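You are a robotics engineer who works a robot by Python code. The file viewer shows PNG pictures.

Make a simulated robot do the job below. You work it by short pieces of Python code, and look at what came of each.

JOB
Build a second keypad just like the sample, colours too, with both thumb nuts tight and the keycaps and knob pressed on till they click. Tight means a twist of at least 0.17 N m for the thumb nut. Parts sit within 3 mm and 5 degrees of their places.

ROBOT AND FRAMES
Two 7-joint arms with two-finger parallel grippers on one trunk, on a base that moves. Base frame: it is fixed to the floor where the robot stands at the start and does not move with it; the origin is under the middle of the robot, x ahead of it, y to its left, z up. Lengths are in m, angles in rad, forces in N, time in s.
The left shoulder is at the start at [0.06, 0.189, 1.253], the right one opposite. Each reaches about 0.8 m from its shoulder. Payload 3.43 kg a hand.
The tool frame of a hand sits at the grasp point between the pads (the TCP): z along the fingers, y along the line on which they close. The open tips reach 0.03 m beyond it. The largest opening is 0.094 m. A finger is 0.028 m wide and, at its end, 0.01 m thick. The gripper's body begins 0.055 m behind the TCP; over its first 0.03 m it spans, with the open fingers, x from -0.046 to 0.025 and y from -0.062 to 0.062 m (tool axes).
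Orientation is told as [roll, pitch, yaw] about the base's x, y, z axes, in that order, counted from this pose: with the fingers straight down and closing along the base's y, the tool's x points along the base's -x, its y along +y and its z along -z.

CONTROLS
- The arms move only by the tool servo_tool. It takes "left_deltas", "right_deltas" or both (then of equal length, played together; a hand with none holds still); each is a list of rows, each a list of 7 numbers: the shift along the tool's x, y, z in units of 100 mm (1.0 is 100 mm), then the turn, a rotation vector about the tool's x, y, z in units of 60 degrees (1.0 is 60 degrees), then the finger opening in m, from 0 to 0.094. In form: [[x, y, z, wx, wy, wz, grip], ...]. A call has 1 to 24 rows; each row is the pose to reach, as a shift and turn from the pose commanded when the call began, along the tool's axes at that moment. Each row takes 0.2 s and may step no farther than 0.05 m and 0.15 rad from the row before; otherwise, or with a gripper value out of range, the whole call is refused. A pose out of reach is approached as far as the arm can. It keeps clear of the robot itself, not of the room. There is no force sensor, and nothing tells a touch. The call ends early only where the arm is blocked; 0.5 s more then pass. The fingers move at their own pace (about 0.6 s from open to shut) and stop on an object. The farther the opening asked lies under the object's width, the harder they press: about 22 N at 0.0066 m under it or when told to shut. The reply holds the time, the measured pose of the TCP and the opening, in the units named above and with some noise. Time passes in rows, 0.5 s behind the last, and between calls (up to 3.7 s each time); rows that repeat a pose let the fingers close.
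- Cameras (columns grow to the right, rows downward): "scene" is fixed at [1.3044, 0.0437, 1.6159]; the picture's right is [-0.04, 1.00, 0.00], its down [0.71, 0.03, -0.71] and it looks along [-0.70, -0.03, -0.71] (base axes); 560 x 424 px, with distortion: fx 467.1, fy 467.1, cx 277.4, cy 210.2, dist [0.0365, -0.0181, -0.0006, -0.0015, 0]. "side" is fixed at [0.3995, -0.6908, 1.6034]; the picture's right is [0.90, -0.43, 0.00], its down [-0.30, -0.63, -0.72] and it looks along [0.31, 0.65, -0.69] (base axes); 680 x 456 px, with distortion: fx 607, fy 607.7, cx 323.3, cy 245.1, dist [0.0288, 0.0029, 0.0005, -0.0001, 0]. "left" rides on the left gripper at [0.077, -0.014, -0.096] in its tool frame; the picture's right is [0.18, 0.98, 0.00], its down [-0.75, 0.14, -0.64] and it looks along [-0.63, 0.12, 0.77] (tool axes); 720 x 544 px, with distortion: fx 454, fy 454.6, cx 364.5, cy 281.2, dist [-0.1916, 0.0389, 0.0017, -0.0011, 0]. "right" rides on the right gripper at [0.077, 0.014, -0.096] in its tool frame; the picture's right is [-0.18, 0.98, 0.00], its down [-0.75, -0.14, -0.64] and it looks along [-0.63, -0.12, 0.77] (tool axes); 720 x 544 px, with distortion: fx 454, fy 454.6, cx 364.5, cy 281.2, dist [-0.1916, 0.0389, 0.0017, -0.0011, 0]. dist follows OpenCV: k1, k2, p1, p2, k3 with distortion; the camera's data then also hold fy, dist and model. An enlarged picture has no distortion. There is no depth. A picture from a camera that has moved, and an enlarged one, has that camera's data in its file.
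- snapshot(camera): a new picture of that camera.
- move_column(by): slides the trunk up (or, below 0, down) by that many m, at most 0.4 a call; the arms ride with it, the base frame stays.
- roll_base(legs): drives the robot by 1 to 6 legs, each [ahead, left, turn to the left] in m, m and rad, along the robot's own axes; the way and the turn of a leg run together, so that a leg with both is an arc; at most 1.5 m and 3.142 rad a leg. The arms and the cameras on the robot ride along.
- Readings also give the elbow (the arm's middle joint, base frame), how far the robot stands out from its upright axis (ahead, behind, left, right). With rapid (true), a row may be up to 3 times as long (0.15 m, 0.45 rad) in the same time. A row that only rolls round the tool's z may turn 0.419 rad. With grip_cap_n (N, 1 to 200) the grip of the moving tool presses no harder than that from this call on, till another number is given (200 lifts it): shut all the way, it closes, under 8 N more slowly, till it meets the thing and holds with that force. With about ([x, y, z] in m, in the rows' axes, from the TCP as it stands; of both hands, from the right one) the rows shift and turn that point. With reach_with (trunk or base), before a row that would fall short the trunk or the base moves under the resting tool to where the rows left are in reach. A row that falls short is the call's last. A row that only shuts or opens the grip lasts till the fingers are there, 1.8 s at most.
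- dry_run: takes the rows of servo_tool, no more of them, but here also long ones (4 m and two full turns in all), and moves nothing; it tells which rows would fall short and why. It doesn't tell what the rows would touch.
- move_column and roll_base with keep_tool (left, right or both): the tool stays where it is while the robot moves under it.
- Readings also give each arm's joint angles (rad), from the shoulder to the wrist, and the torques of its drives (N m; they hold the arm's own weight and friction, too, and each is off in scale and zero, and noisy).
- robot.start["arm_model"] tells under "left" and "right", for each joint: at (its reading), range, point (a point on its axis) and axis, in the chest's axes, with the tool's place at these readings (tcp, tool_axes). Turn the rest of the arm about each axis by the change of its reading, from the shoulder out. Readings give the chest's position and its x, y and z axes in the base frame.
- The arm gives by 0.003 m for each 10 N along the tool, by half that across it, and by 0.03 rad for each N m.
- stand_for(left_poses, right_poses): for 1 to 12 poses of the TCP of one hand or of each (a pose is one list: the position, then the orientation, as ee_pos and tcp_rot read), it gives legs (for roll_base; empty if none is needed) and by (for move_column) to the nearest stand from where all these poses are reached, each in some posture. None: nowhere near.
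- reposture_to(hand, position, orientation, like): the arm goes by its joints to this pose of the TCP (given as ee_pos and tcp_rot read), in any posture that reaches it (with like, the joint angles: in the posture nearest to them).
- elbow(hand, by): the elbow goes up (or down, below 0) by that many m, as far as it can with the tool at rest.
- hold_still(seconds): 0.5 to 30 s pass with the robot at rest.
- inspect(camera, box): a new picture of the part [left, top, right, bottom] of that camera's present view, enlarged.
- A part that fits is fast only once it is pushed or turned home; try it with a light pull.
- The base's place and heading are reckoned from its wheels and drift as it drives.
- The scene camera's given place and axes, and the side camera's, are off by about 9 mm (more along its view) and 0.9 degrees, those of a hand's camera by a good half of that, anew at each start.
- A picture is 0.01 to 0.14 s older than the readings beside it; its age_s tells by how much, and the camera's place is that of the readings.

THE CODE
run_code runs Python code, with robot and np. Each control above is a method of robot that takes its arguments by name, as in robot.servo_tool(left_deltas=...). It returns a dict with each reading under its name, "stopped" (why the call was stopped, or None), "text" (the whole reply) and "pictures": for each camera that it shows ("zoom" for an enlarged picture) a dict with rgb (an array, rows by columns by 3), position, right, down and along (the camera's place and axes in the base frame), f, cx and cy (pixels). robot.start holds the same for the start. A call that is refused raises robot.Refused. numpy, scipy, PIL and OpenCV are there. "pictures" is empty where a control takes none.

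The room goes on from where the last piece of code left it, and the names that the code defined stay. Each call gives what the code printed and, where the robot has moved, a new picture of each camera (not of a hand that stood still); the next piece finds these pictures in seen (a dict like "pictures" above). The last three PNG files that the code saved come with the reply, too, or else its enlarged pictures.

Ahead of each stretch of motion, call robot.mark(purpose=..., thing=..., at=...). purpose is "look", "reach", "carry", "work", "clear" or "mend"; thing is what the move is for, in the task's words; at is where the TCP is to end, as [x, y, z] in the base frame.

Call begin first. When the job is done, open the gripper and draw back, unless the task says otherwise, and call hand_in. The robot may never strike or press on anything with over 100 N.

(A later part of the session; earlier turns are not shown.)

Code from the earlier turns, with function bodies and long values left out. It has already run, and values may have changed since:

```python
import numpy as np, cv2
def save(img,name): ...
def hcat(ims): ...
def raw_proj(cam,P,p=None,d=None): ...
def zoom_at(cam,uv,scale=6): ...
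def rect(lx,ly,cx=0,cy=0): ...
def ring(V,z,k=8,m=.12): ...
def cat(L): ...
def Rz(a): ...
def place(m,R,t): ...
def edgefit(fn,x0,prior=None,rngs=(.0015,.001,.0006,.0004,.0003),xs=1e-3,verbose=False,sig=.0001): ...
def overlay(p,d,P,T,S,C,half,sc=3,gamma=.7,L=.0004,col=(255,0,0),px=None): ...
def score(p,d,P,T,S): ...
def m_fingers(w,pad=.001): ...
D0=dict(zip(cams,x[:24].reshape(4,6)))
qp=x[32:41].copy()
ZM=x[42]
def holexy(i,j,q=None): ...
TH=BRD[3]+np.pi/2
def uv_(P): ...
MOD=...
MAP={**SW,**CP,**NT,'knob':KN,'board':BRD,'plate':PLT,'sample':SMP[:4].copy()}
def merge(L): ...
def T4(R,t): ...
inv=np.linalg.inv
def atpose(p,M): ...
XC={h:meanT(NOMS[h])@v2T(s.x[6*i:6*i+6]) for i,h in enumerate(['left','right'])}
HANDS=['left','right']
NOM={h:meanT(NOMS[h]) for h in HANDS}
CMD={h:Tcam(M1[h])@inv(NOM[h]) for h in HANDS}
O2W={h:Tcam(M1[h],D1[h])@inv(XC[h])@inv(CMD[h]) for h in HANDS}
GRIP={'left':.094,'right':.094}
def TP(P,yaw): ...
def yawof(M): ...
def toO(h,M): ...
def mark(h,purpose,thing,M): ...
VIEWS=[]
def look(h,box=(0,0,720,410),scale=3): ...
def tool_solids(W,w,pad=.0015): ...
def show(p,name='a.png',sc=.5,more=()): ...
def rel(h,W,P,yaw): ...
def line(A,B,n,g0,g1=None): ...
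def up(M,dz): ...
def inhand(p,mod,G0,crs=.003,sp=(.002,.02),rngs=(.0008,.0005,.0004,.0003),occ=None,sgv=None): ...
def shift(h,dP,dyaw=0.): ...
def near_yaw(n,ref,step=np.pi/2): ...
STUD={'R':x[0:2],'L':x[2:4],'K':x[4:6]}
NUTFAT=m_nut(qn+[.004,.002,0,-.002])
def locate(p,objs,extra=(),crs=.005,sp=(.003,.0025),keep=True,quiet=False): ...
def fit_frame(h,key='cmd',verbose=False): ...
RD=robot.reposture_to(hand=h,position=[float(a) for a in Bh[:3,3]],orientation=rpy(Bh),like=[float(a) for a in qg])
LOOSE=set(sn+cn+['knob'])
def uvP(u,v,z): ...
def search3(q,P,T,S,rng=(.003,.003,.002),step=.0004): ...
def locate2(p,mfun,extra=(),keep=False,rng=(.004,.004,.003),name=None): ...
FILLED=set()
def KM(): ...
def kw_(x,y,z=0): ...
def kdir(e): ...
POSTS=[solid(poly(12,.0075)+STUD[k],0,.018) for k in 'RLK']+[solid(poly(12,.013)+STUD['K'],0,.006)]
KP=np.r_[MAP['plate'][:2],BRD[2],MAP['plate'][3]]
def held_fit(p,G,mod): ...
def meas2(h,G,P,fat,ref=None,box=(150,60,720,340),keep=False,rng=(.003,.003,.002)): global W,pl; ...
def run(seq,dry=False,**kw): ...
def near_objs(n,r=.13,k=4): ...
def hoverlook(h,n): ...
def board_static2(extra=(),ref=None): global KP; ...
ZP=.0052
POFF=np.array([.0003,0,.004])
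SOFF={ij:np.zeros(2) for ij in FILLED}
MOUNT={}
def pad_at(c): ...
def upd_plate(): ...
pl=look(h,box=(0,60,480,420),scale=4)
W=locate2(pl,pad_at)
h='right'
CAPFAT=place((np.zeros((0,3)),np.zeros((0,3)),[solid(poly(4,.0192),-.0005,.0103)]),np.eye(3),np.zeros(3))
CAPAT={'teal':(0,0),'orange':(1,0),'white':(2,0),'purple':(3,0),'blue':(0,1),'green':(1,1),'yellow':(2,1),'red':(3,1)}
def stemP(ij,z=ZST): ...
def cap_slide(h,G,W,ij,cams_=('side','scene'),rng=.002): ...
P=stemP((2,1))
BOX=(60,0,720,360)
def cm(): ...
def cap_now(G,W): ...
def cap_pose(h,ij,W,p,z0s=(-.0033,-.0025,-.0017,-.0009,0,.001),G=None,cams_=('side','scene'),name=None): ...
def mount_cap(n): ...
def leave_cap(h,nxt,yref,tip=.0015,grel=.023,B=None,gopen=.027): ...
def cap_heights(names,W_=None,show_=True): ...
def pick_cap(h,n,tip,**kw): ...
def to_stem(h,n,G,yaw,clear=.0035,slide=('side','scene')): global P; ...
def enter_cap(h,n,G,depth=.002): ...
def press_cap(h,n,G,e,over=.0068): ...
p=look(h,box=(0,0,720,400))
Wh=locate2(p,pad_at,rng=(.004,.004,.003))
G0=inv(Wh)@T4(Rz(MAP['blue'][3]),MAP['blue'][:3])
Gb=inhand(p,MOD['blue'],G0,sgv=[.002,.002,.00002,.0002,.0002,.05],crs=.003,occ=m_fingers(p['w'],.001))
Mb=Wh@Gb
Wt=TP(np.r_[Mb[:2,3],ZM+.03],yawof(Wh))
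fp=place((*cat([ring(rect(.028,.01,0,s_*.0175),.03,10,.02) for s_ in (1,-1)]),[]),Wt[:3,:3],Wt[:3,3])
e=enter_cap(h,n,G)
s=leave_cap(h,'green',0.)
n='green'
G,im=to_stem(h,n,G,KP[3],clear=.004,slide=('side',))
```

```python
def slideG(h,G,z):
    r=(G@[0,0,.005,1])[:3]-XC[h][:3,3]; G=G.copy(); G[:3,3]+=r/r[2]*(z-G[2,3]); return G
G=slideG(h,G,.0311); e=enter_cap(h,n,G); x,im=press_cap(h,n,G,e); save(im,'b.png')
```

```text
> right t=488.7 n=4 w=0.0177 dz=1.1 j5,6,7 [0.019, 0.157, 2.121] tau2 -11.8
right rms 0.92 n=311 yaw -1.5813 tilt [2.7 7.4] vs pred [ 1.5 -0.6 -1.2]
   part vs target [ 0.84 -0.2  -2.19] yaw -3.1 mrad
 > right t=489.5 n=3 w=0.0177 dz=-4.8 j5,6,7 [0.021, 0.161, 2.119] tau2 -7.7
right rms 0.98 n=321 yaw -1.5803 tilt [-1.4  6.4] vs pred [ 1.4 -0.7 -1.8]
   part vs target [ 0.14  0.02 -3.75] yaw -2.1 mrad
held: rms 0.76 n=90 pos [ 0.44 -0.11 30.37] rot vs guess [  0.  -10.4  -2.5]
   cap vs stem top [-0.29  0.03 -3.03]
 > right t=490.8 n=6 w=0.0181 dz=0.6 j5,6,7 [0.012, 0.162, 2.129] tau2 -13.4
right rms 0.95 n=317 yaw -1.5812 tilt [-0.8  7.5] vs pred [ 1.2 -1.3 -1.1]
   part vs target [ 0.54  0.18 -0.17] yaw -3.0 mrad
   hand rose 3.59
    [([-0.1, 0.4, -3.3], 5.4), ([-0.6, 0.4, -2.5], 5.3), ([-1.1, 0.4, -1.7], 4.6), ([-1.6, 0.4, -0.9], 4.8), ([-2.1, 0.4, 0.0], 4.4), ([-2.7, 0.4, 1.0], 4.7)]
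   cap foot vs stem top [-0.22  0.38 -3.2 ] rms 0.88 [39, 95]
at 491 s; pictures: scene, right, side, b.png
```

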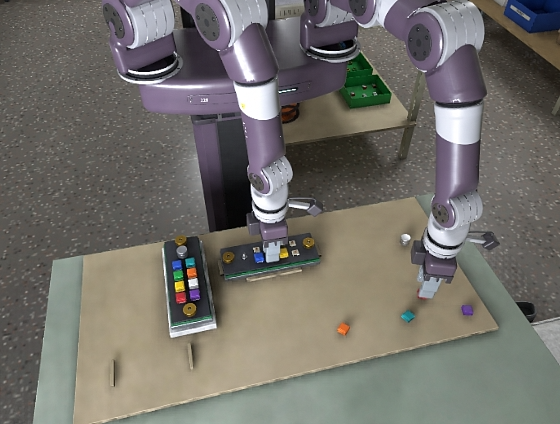

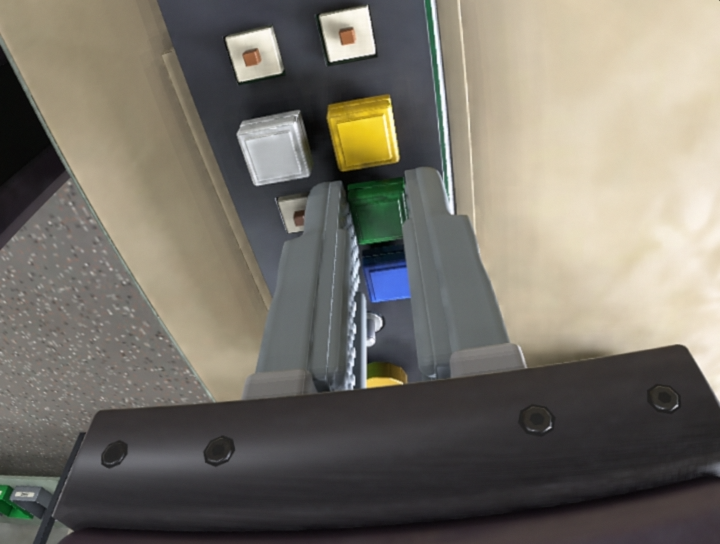

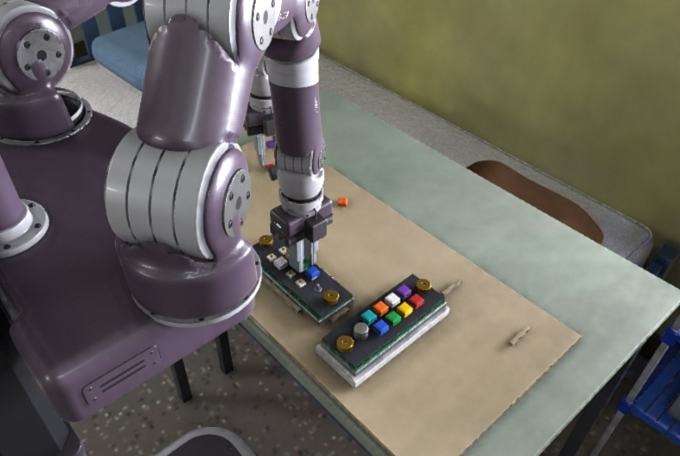

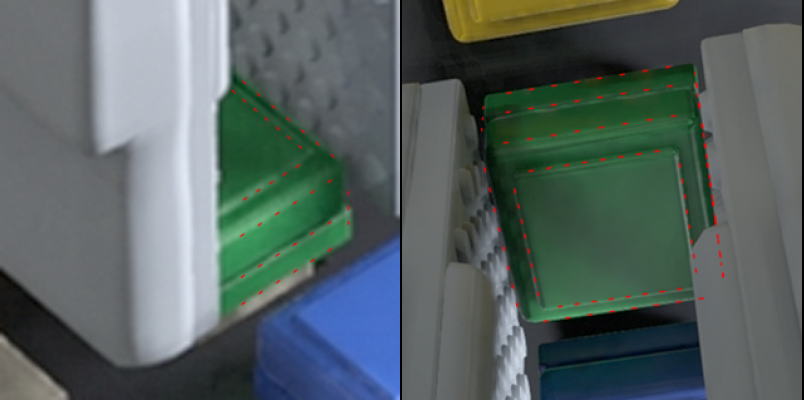

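```python
print(RD['time_s'],GRIP,list(MOUNT),LOOSE,h,n)
for hh in HANDS: print(hh,np.round(uv_((O2W[hh]@CMD[hh])[:3,3]),4),round(yawof(O2W[hh]@CMD[hh])-TH,3),RD[hh+'_width'],RD[hh+'_joint angles'])
a=robot.snapshot(camera='scene'); print(a['text'][:200]); b=robot.snapshot(camera='left')['pictures']['left']
save(hcat([a['pictures']['scene']['rgb'],b['rgb']]),'a.png')
```

```text
490.8 {'left': 0.028, 'right': 0.008} ['nutA', 'nutB', 'yellow', 'white', 'blue'] {'purple', 'orange', 'teal', 'red', 'knob'} right green
left [0.8086 0.0883 0.8681] -1.946 0.0278 [0.213, 1.225, 0.157, 1.395, 0.005, 0.361, -2.154]
right [ 0.6574 -0.1952  0.8758] -1.579 0.0181 [-0.572, 0.705, 0.922, 1.353, 0.012, 0.162, 2.129]
taken
at 491 s; pictures: a.png
```

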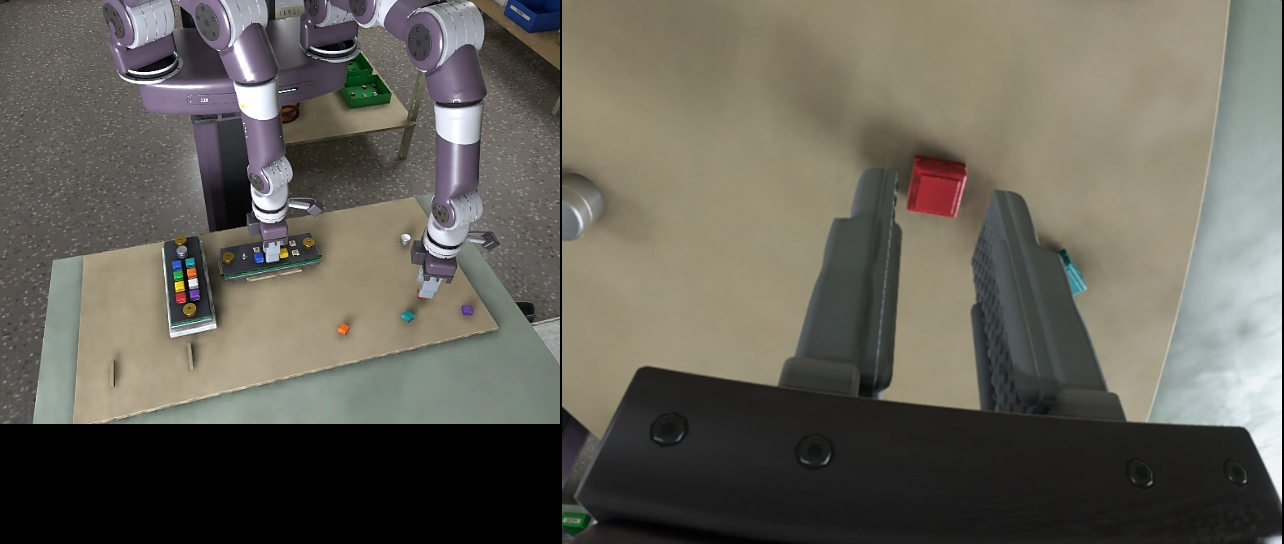

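```python
mount_cap('green')
def pick_cap(h,n,tip,other=None,**kw):
    p,Wh=hoverlook(h,n); B=rel(h,Wh,MAP[n][:3]+[0,0,.03+tip],near_yaw(n,yawof(Wh)))
    mark(h,'reach','the %s keycap'%n,B); run({h:line(CMD[h],B,3,.025)+[(B,.025),(B,.008)],**(other or {})},**kw); O2W[h]=fit_frame(h)[0]
    if not .016<RD[h+'_width']<.0188: raise RuntimeError('grip width %.4f'%RD[h+'_width'])
    pg=look(h,box=(0,0,720,400)); Wg=locate(pg,[n]+near_objs(n,.2,5),crs=.003,keep=False)
    G0=inv(Wg)@T4(Rz(MAP[n][3]),MAP[n][:3]); a=np.arctan2(G0[1,0],G0[0,0]); G0[:3,:3]=Rz(np.round(a/(np.pi/2))*np.pi/2)@np.diag([1,-1,-1.])
    G=inhand(pg,MOD[n],G0,sgv=[.002,.002,.00002,.0002,.0002,.01],crs=.002); G=inhand(pg,MOD[n],G,sgv=[.003,.003,.001,.0002,.0002,.01],crs=0)
    LOOSE.discard(n); return G
RESTR=toO('right',TP(uvP(.675,-.49,.95),TH)); sR=leave_cap('right',None,0,B=RESTR,gopen=.04)
h='left'; n='red'; G=pick_cap(h,n,.0018,other={'right':sR},grip_cap_n=200)
ims=board_static2([],ref=pad_at); upd_plate()
G,im=to_stem(h,n,G,KP[3],clear=.004,slide=('side',)); save(im,'a.png'); show(pl,'b.png')
```

```text
left fit rms 1.03 n=138 tool [0.7508 0.3136 0.8677] yaw-TH -1.9455 tilt [-1.9 -2.2] vs pred [ 0.97 -2.84  0.13] [-0.4 -1.4 -0.5]
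held: rms 1.05 n=103 pos [ 0.34 -0.07 54.56] rot vs guess [ -0.    0.1 -22.2]
 > left t=495.6 n=5 w=0.0178 dz=1.7 j5,6,7 [0.019, 0.36, -2.152] tau2 -17.1
 > right t=495.6 n=19 w=0.0400 dz=2.3 j5,6,7 [0.002, 0.22, -0.36] tau2 -11.2
left fit rms 0.95 n=72 tool [0.7508 0.3145 0.8455] yaw-TH -1.9269 tilt [-6.  -0.7] vs pred [-0.78 -1.12  1.22] [-0.1 -0.1  0.6]
held: rms 1.00 n=71 pos [-0.5   0.34 32.41] rot vs guess [-0.  0.  1.]
held: rms 0.84 n=72 pos [-1.42  0.53 33.84] rot vs guess [-0.  -0.   6.8]
board moved (u,v,yaw) [-0.03 -0.07] -0.5 rms 1.10 KP [ 0.6438 -0.1959  0.8315] -1.5798902612224648
 > left t=498.8 n=11 w=0.0178 dz=1.5 j5,6,7 [-0.003, -0.07, -1.121] tau2 -13.3
left rms 0.94 n=160 yaw -1.5817 tilt [-2.2  1.7] vs pred [ 0.7 -2.2 -1.7]
   part vs target [0.05 0.28 0.32] yaw -9.6 mrad
held: rms 1.03 n=77 pos [-0.26  0.33 32.35] rot vs guess [-0. -0.  8.]
   statics: slide -0.95 [7] rms 1.10 grip [ 0.24  0.21 31.56] scores [4. 4. 3. 3. 3.]
   over the stem [-1.36  0.03  2.21]
at 499 s; pictures: scene, right, left, side, a.png, b.png
```

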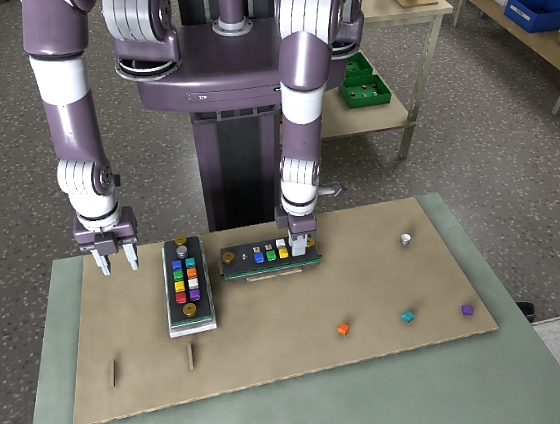

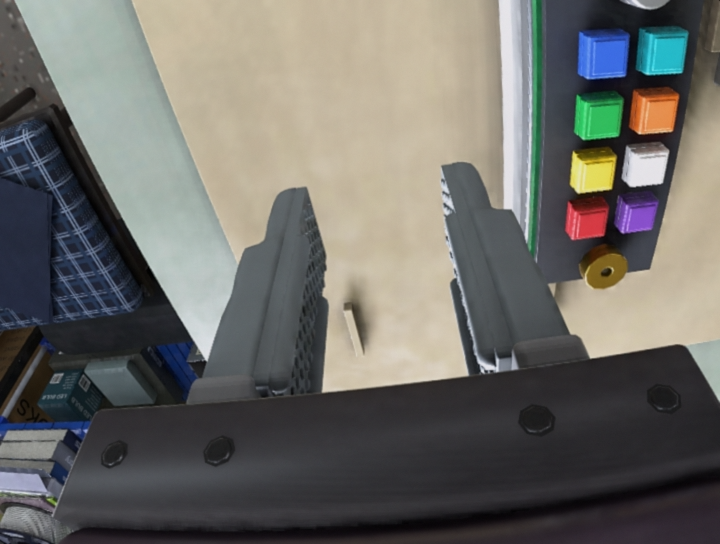

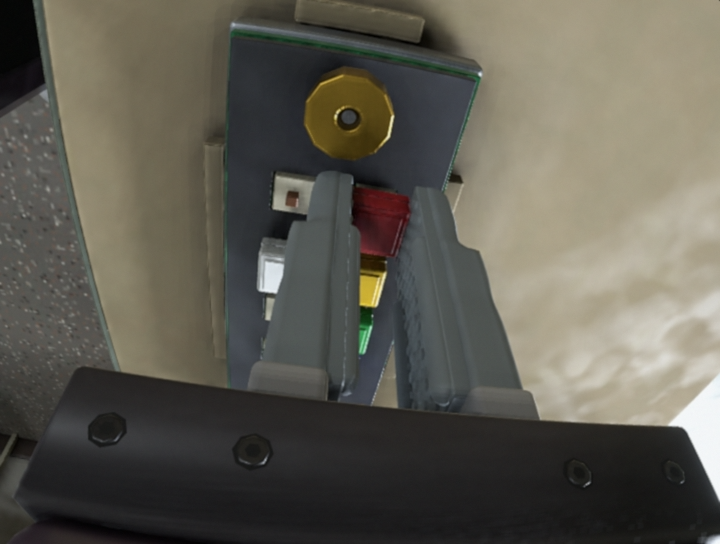

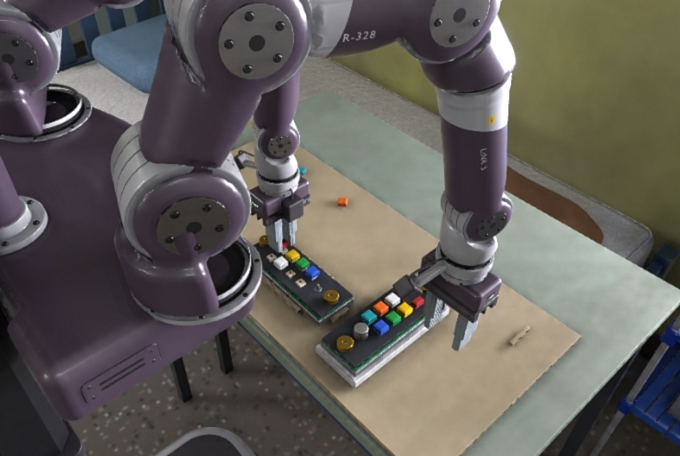

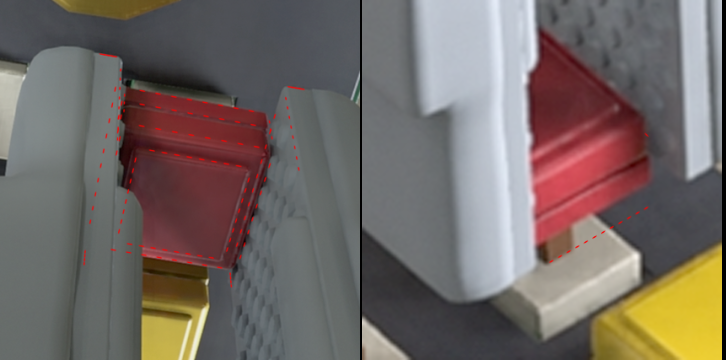

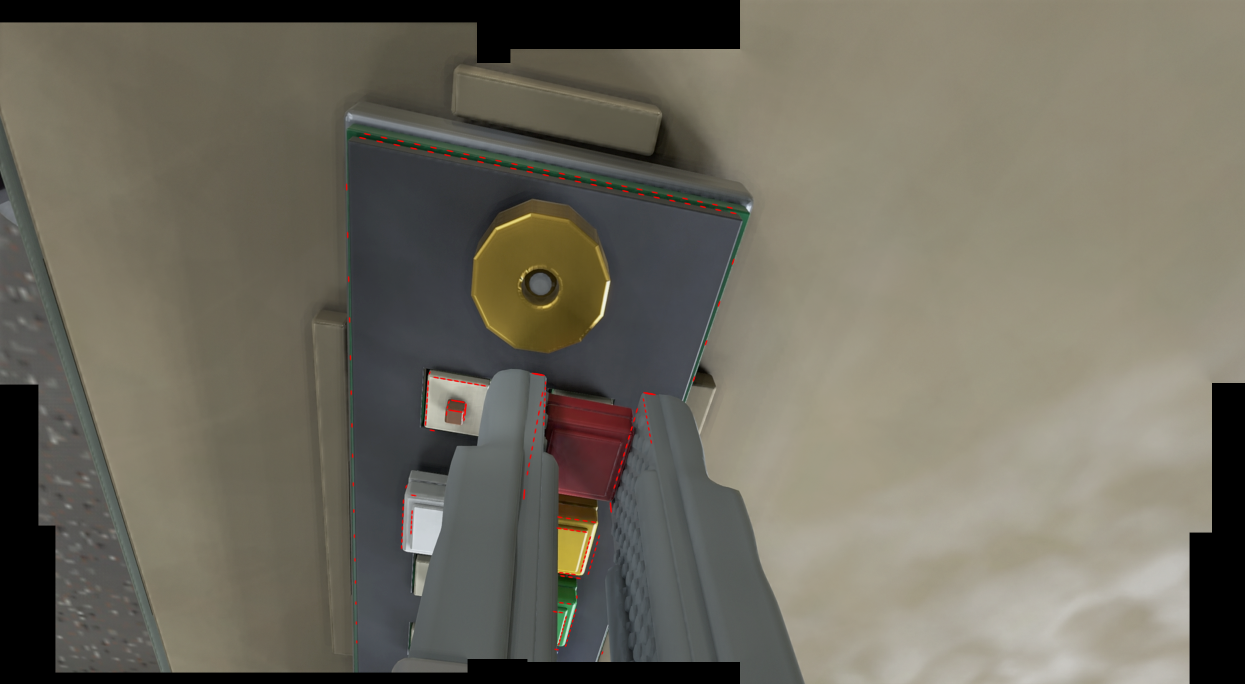

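```python
def fit_nut_on(name,key,cams_=('side','scene')):
    t=np.r_[STUD[key],ZP]; zz={c:zoom_at(c,raw_proj(c,kw_(*t)+[0,0,.008],d=D0[c])[0]) for c in cams_}; S=tool_solids(O2W['left']@CMD['left'],.02,.003); M=KM()
    def fn(x): m=place(place(MOD['nutA'],Rz(x[3]),t+x[:3]),M[:3,:3],M[:3,3]); return [(z,D0[c],m[0],m[1],m[2]+S) for c,z in zz.items()]
    a0=max(np.arange(0,.52,.05),key=lambda a:sum(score(*f) for f in fn(np.r_[0,0,0,a])))
    x=edgefit(fn,np.r_[0,0,0,a0],lambda x:x/np.array([.0005,.0005,.0005,1]),rngs=(.0007,.0005,.0004)); print(name,np.round(x*1e3,2),edgefit.last['n'],'rms %.2f'%edgefit.last['rms'])
    return x,hcat([overlay(*f,kw_(*t)+[0,0,.008],.02,px=300,L=.0003) for f in fn(x)])
xB,imB=fit_nut_on('nutB','R'); MOUNT['nutB']=((MOD['nutA'][0],MOD['nutA'][1],NUTFAT[2][:0]+MOD['nutA'][2]),xB[3],np.r_[STUD['R'],ZP]+xB[:3]*[1,1,0],None)
# nut A's flats from the hand picture, where it is large
pl=look(h,box=BOX); W0=O2W[h]@pl['rep']@inv(NOM[h]); M=KM(); tA=np.r_[STUD['L'],ZP]
best=None
for a in np.arange(0,.52,.04):
    m=place(place(MOD['nutA'],Rz(a),tA),M[:3,:3],M[:3,3]); q=atpose(pl,W0@XC[h]); d,sc=search3(q,m[0],m[1],m[2],(.004,.004,.0005),.0004)
    if best is None or sc>best[0]: best=(sc,a,d)
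print(best); MOUNT['nutA']=(MOD['nutA'],best[1],tA,None)
def pad_local(c,plate=True,sw=True):
    L=[]; Rp=Rz(POFF[2]); tp=np.r_[POFF[:2],ZP]
    if plate: L.append(place((*ring(rect(qp[0],qp[1]),0,24,.04),[]),Rp,tp))
    capped={v[3] for v in MOUNT.values()}
    for ij in FILLED:
        if ij in capped: continue
        m=place(MOD['s1'],np.eye(3),holexy(*ij)+np.r_[SOFF[ij],-.0043]); k=m[0][:,2]>ZP+.0008; L.append((m[0][k],m[1][k],m[2][2:]))
    for mod,a,t,_ in MOUNT.values(): L.append(place(mod,Rz(a),t))
    P_,T_,S_=merge(L); return P_,T_,list(S_)+list(POSTS)
e,ya=meas2(h,G,P,CAPFAT,ref=pad_at,box=BOX,rng=(.004,.004,.004)); VIEWS[-1].update(meas=pl['meas']); show(pl,'b.png')
G2,im=cap_slide(h,G,W,CAPAT[n],cams_=('side',),rng=.002); print(np.round(kdir((W@G2)[:3,3]-P)*1e3,2)); save(hcat([im,imB]),'a.png')
```

```text
nutB [  0.07  -0.12   0.02 291.52] [66, 66] rms 1.15
(np.float32(8.77797), np.float64(0.04), array([-0.0008,  0.0012,  0.0003]))
left rms 0.95 n=174 yaw -1.5738 tilt [-1.1  2.6] vs pred [ 1.  -1.4 -0.8]
   part vs target [-2.1   0.48  3.08] yaw -9.7 mrad
   statics: slide -1.48 [16] rms 0.35 grip [ 0.78  0.08 30.71] scores [7. 8. 8. 6. 5. 4. 4. 4. 3. 3. 3.]
[-2.89  0.29  4.32]
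at 499 s; pictures: b.png, a.png
```

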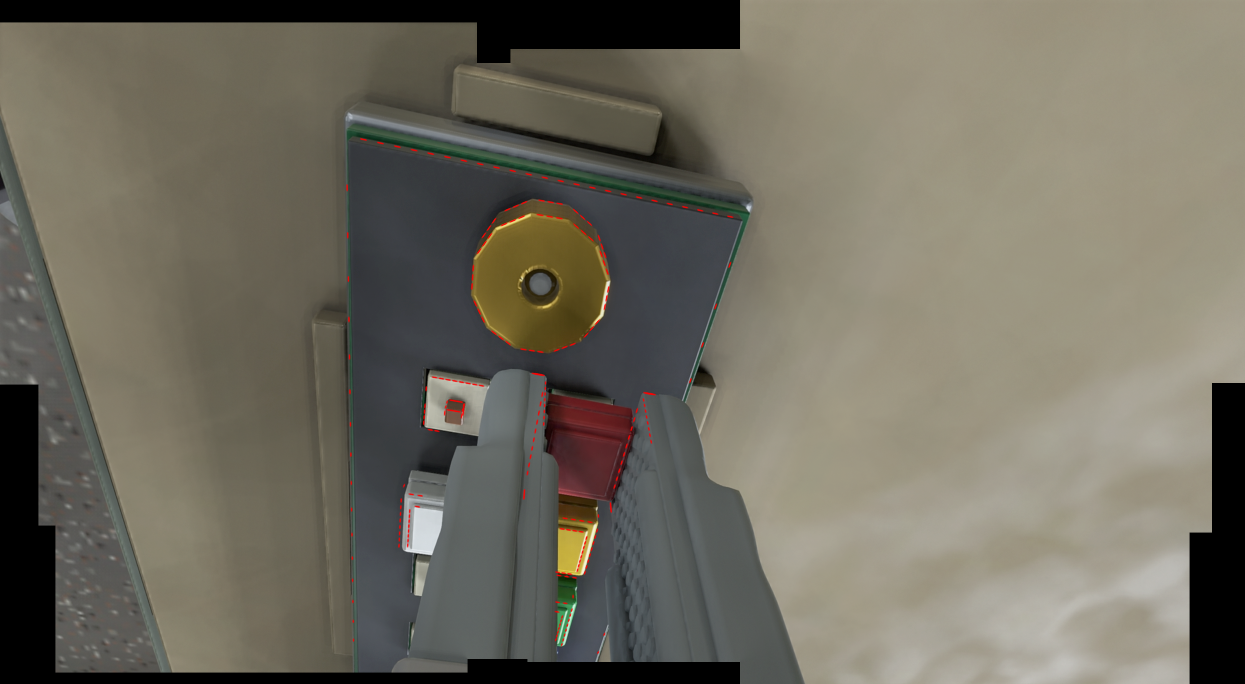

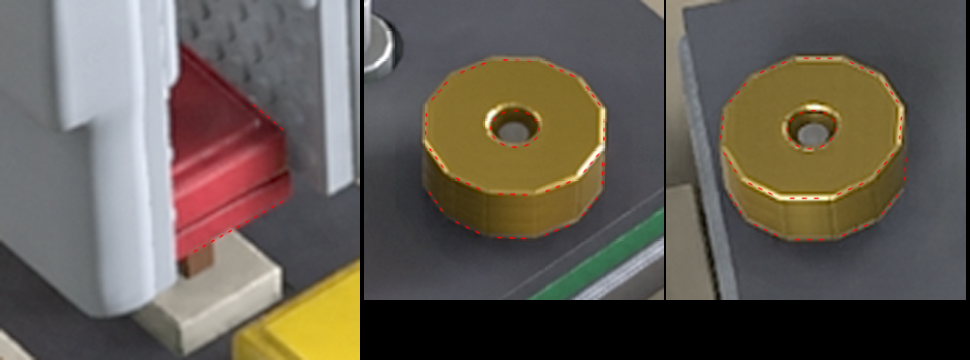

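```python
G=slideG(h,G2,.0309); e=enter_cap(h,n,G); G2,im=cap_slide(h,G,W,CAPAT[n],cams_=('side',),rng=.001); print(np.round(kdir((W@G2)[:3,3]-P)*1e3,2)); save(im,'a.png'); x,im=press_cap(h,n,G,e); save(im,'b.png')
```

```text
> left t=499.6 n=2 w=0.0178 dz=1.4 j5,6,7 [0.005, -0.07, -1.119] tau2 -13.5
left rms 0.99 n=178 yaw -1.5811 tilt [-0.7 -2.3] vs pred [ 1.  -2.  -0.1]
   part vs target [ 0.71 -0.38  3.03] yaw -17.0 mrad
 > left t=500.8 n=4 w=0.0178 dz=0.6 j5,6,7 [-0.005, -0.075, -1.114] tau2 -13.7
left rms 1.01 n=166 yaw -1.5737 tilt [-0.7  2.6] vs pred [ 0.2 -1.5 -0.4]
   part vs target [-0.93  0.12 -2.51] yaw -9.6 mrad
   statics: slide -0.21 [25] rms 0.45 grip [ 0.77  0.09 30.73] scores [7. 8. 9. 8. 6. 5.]
[-1.04  0.09 -2.33]
 > left t=501.7 n=3 w=0.0178 dz=-5.1 j5,6,7 [0.005, -0.066, -1.121] tau2 -9.1
left rms 0.88 n=160 yaw -1.5732 tilt [-0.1 -0.2] vs pred [ 1.  -1.4 -1.8]
   part vs target [-0.04  0.28 -4.38] yaw -9.1 mrad
held: rms 1.01 n=77 pos [ 0.22  0.2  31.53] rot vs guess [-7.6 -0.1 -1.4]
   cap vs stem top [ 0.39  0.37 -5.01]
 > left t=503.0 n=6 w=0.0180 dz=0.5 j5,6,7 [0.012, -0.063, -1.126] tau2 -14.4
left rms 1.16 n=194 yaw -1.5800 tilt [-2.4  2.8] vs pred [ 0.1 -2.5 -0.7]
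   part vs target [0.97 0.37 1.36] yaw -15.9 mrad
   hand rose 5.74
    [([0.6, 0.1, -3.3], 5.3), ([0.2, 0.0, -2.5], 5.5), ([-0.2, -0.2, -1.7], 4.9), ([-0.7, -0.1, -0.9], 4.6), ([-1.2, -0.5, 0.0], 5.1), ([-1.8, -0.3, 1.0], 4.6)]
   cap foot vs stem top [ 0.38 -0.01 -2.84] rms 0.93 [41, 75]
at 503 s; pictures: scene, left, side, a.png, b.png
```

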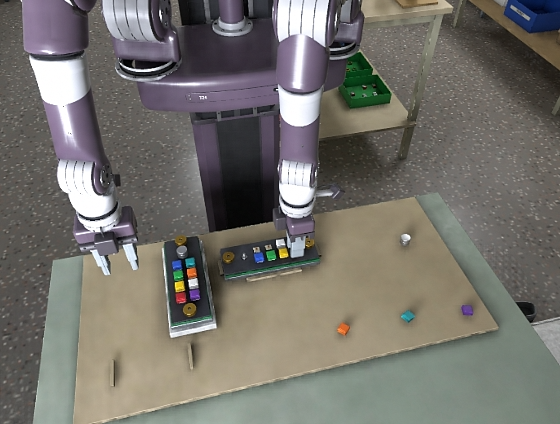

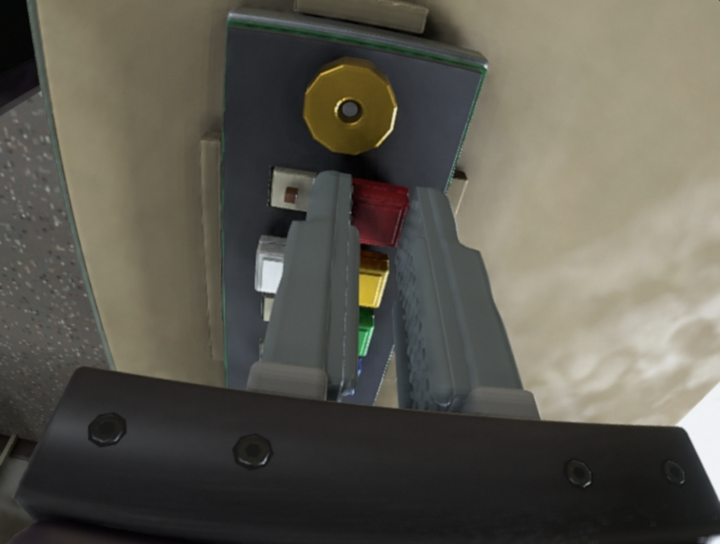

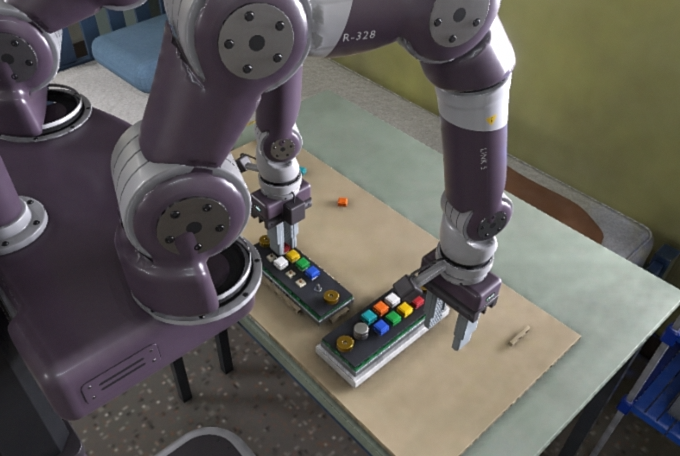

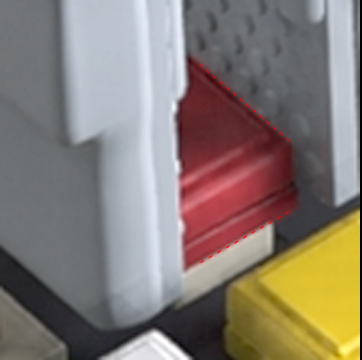

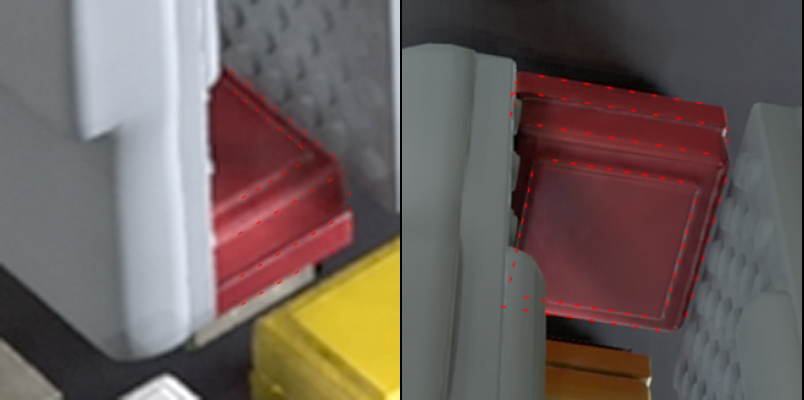

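```python
mount_cap('red'); s=leave_cap(h,'teal',-1.2); mark(h,'reach','the teal keycap',up(s[-1][0],-.025)); run({h:s},grip_cap_n=200)
n='teal'; G=pick_cap(h,n,.0018); G=slideG(h,G,.0315); G,im=to_stem(h,n,G,KP[3]+np.pi/2,clear=.004); 
G2,im2=cap_slide(h,G,W,CAPAT[n],rng=.0012); print(np.round(kdir((W@G2)[:3,3]-P)*1e3,2)); save(hcat([im,im2]),'a.png'); show(pl,'b.png')
```

```text
> left t=506.1 n=11 w=0.0266 dz=1.7 j5,6,7 [0.0, 0.497, -1.208] tau2 -18.0
left fit rms 1.00 n=93 tool [0.8073 0.2751 0.868 ] yaw-TH -1.1305 tilt [ 0.  -1.5] vs pred [ 1.02 -1.79  0.23] [-0.1 -0.2 -0.1]
held: rms 0.92 n=105 pos [ 2.66 -0.65 54.92] rot vs guess [ -0.    0.  -14.5]
   lone part: z by picture 0.8680, by readings 0.8686
 > left t=507.8 n=5 w=0.0173 dz=2.0 j5,6,7 [0.003, 0.487, -1.197] tau2 -17.3
left fit rms 0.88 n=45 tool [0.8047 0.2776 0.8461] yaw-TH -1.1105 tilt [-3.1 -0.5] vs pred [-0.45 -2.9  -0.11] [-0.2  0.1 -0.1]
held: rms 0.79 n=69 pos [-0.85  0.24 32.99] rot vs guess [-0.  -0.   9.4]
held: rms 0.80 n=68 pos [-0.81  0.23 32.92] rot vs guess [ 0.  -0.   1.7]
 > left t=511.3 n=15 w=0.0168 dz=1.6 j5,6,7 [0.023, 0.026, 0.681] tau2 -13.8
left rms 1.06 n=427 yaw -0.0107 tilt [ 2.6 -1.2] vs pred [ 0.5  0.5 -0.2]
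   part vs target [-1.56  1.32  2.77] yaw -12.7 mrad
held: rms 0.76 n=66 pos [-0.18 -0.59 31.66] rot vs guess [ 0.  -0.  -2.6]
   statics: slide -0.82 [12, 37] rms 1.30 grip [ 0.26 -0.69 30.97] scores [14. 14. 13. 13. 13.]
   over the stem [-0.91  1.36  2.95]
   statics: slide -0.47 [14, 37] rms 1.29 grip [ 0.29 -0.7  30.92] scores [14. 15. 15. 14. 13. 13. 13.]
[-0.85  1.11  3.34]
at 511 s; pictures: scene, left, side, a.png, b.png
```

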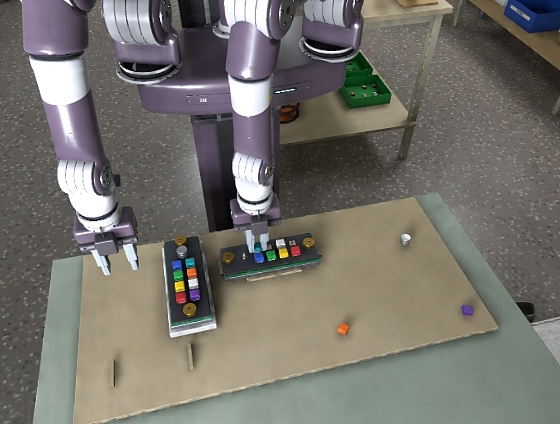

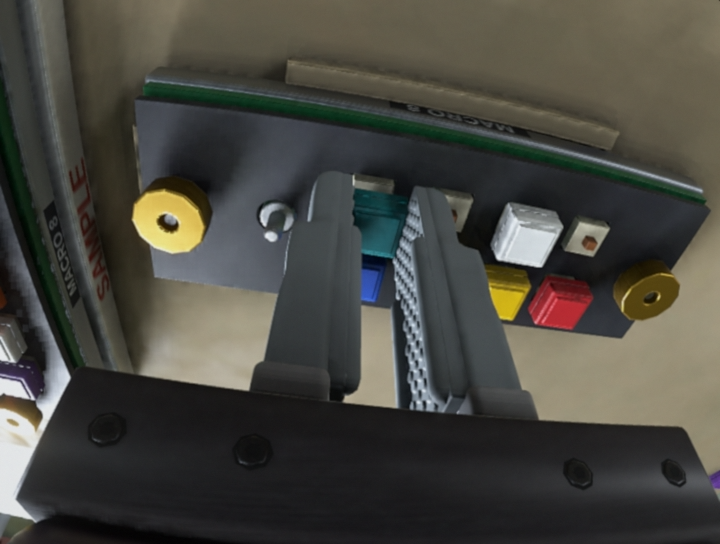

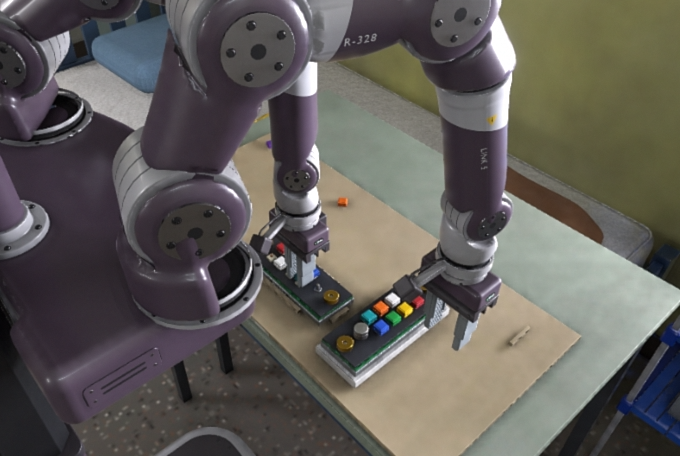

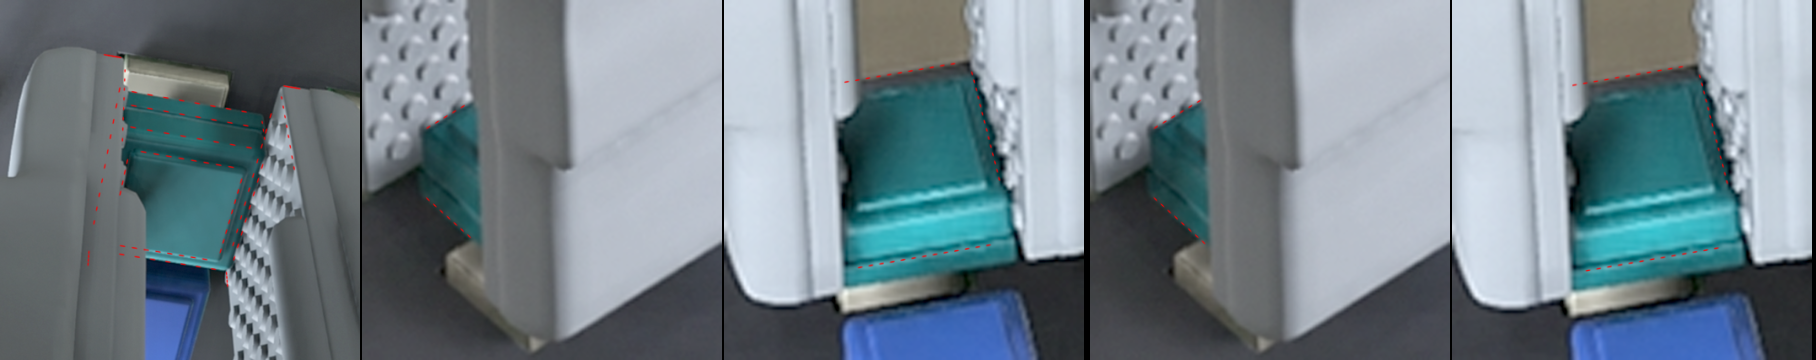

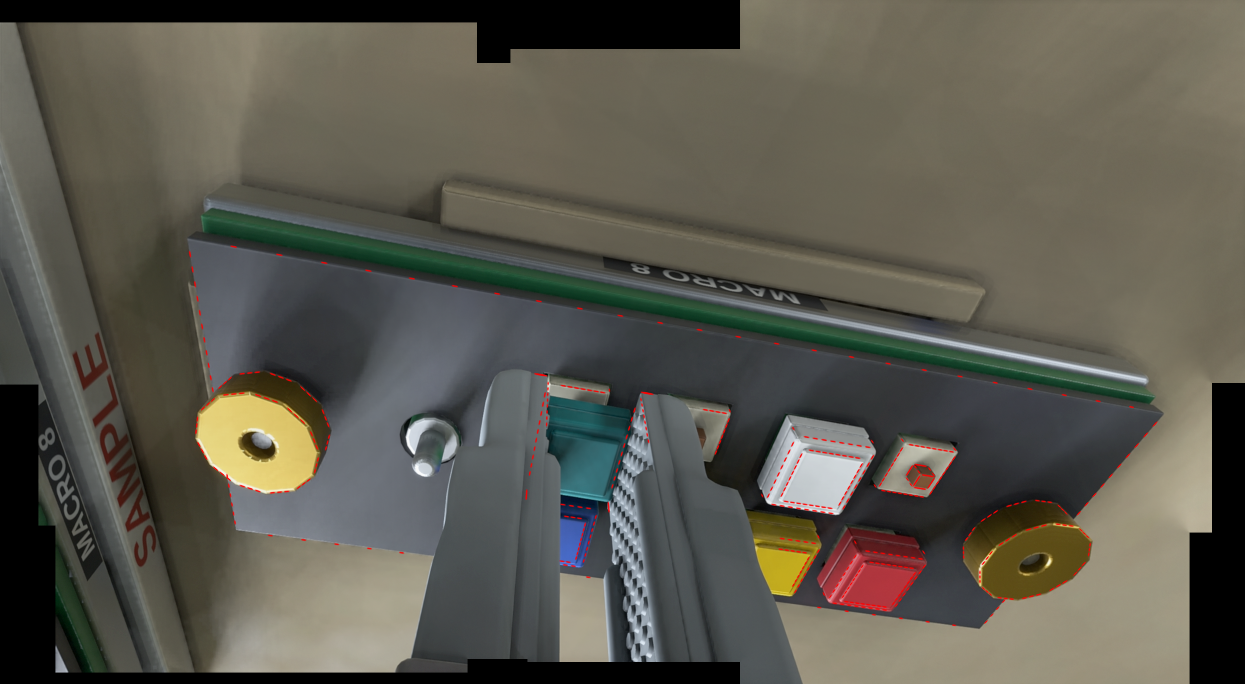

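```python
G=slideG(h,G2,.0318); print(np.round(kdir((W@G)[:3,3]-P)*1e3,2)); e=enter_cap(h,n,G); x,im=press_cap(h,n,G,e,over=.0075); save(im,'b.png')
```

```text
[-0.98  1.67  2.47]
 > left t=512.3 n=4 w=0.0168 dz=-0.4 j5,6,7 [0.024, 0.019, 0.682] tau2 -13.8
left rms 1.11 n=405 yaw -0.0112 tilt [ 0.2 -0.5] vs pred [ 0.5 -0.2  0.7]
   part vs target [ 0.16 -0.56 -0.32] yaw -10.6 mrad
Traceback (most recent call last):
  File "code176", line 1, in <module>
    G=slideG(h,G2,.0318); print(np.round(kdir((W@G)[:3,3]-P)*1e3,2)); e=enter_cap(h,n,G); x,im=press_cap(h,n,G,e,over=.0075); save(im,'b.png')
                                                                        ~~~~~~~~~^^^^^^^
  File "code166", line 27, in enter_cap
    raise RuntimeError('not entered')
RuntimeError: not entered
at 512 s; pictures: scene, left, side, 2658_zoom.png, 2659_zoom.png, 2660_zoom.png
```

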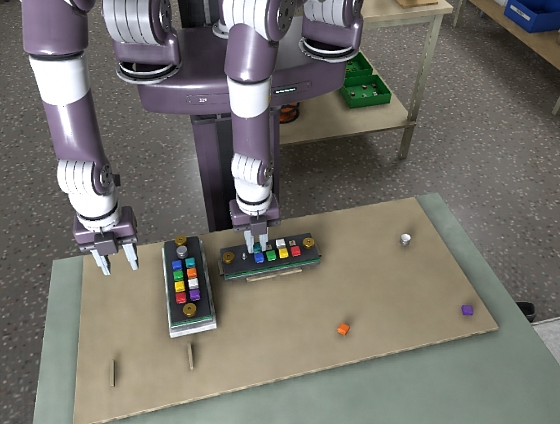

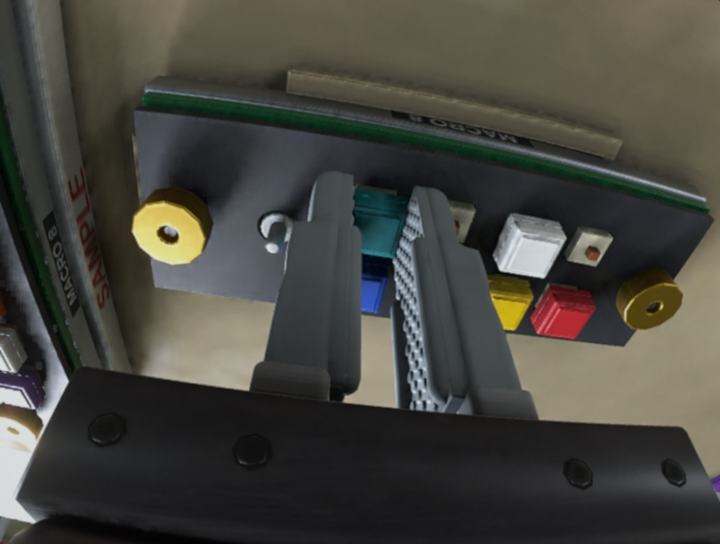

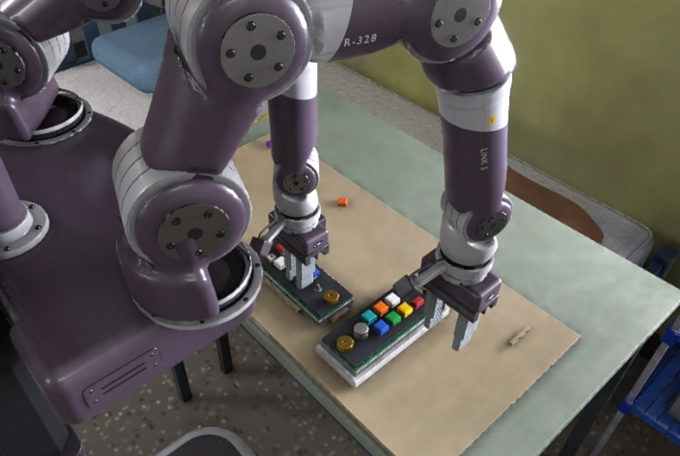

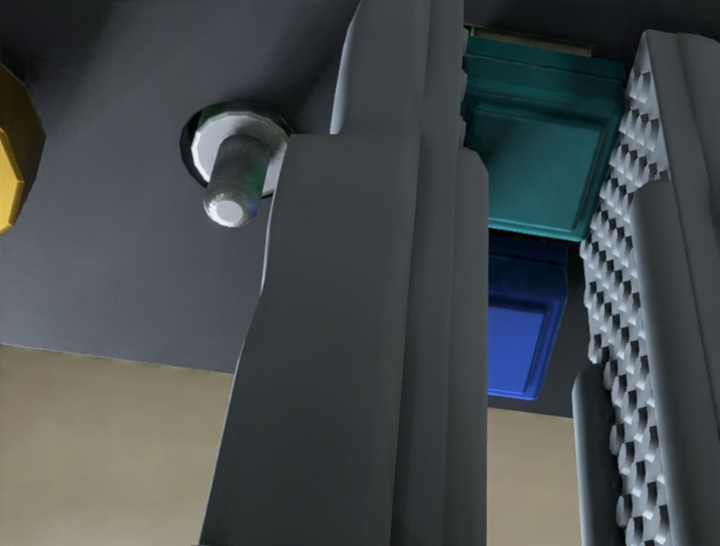

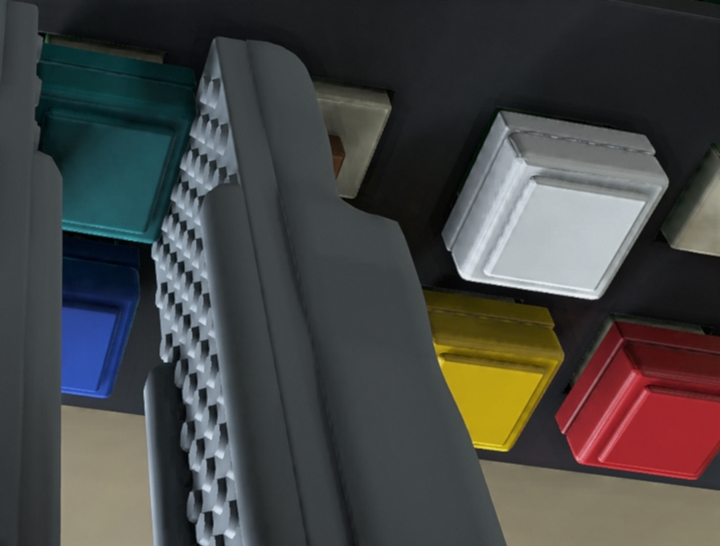

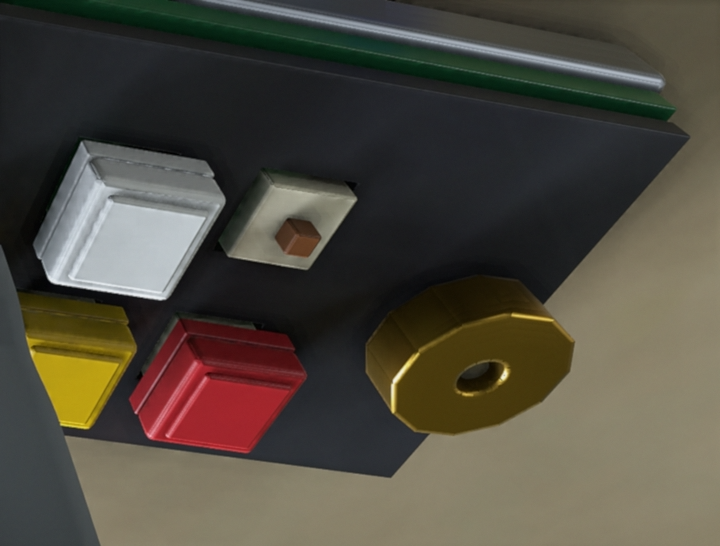

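```python
G=held_fit(pl,G,MOD[n]); e=(W@G)[:3,3]-P; print(np.round(kdir(e)*1e3,2))
d=Rz(KP[3])@np.array([-kdir(e)[0]*.7,.00085,0]); B0=shift(h,d+[0,0,.0022]); B=shift(h,d+[0,0,-.0004])
run({h:[(B0,.008),(B0,.008)]+line(B0,B,2,.008)}); e,ya=cm(); G3=held_fit(pl,G,MOD[n])
if e[2]<-.001: x,im=press_cap(h,n,G,e,over=.0075)
else: x,im=cap_pose(h,CAPAT[n],W,pl,z0s=(-.002,-.001,-.0005,0,.0005,.001))
save(im,'b.png')
```

```text
held: rms 0.78 n=66 pos [-0.27 -0.56 31.8 ] rot vs guess [ 0.  -0.  -0.5]
[ 0.15 -0.55 -0.32]
 > left t=513.3 n=4 w=0.0168 dz=1.5 j5,6,7 [0.03, 0.021, 0.675] tau2 -13.6
left rms 1.11 n=418 yaw -0.0122 tilt [ 2.5 -1.1] vs pred [ 0.2  2.  -0.5]
   part vs target [-0.38  0.26 -1.46] yaw -11.1 mrad
held: rms 0.79 n=66 pos [-0.29 -0.57 31.8 ] rot vs guess [ 0. -0. -1.]
 > left t=514.0 n=3 w=0.0168 dz=-7.0 j5,6,7 [0.024, 0.021, 0.681] tau2 -6.3
left rms 1.09 n=420 yaw -0.0125 tilt [ 1.3 -3. ] vs pred [1.  1.5 1.2]
   part vs target [ 0.02 -0.29 -2.68] yaw -11.4 mrad
held: rms 0.75 n=65 pos [-0.23 -0.59 31.71] rot vs guess [ 0.  -2.9  1. ]
   cap vs stem top [ 0.06 -0.34 -2.59]
 > left t=515.6 n=6 w=0.0176 dz=0.5 j5,6,7 [0.002, 0.024, 0.705] tau2 -14.1
left rms 1.10 n=429 yaw -0.0128 tilt [ 2.1 -2.1] vs pred [0.5 2.2 0.5]
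   part vs target [0.25 0.36 2.6 ] yaw -11.7 mrad
   hand rose 5.28
    [([-0.7, 1.8, -3.3], 9.8), ([-2.9, 2.0, -2.5], 10.7), ([-2.9, 1.5, -1.7], 11.2), ([-2.6, 0.7, -0.9], 10.3), ([-2.4, -0.0, 0.0], 11.3), ([-2.4, -0.6, 1.0], 11.6)]
   cap foot vs stem top [-2.48 -0.4   0.65] rms 1.09 [24, 64, 64]
at 516 s; pictures: scene, left, side, b.png
```

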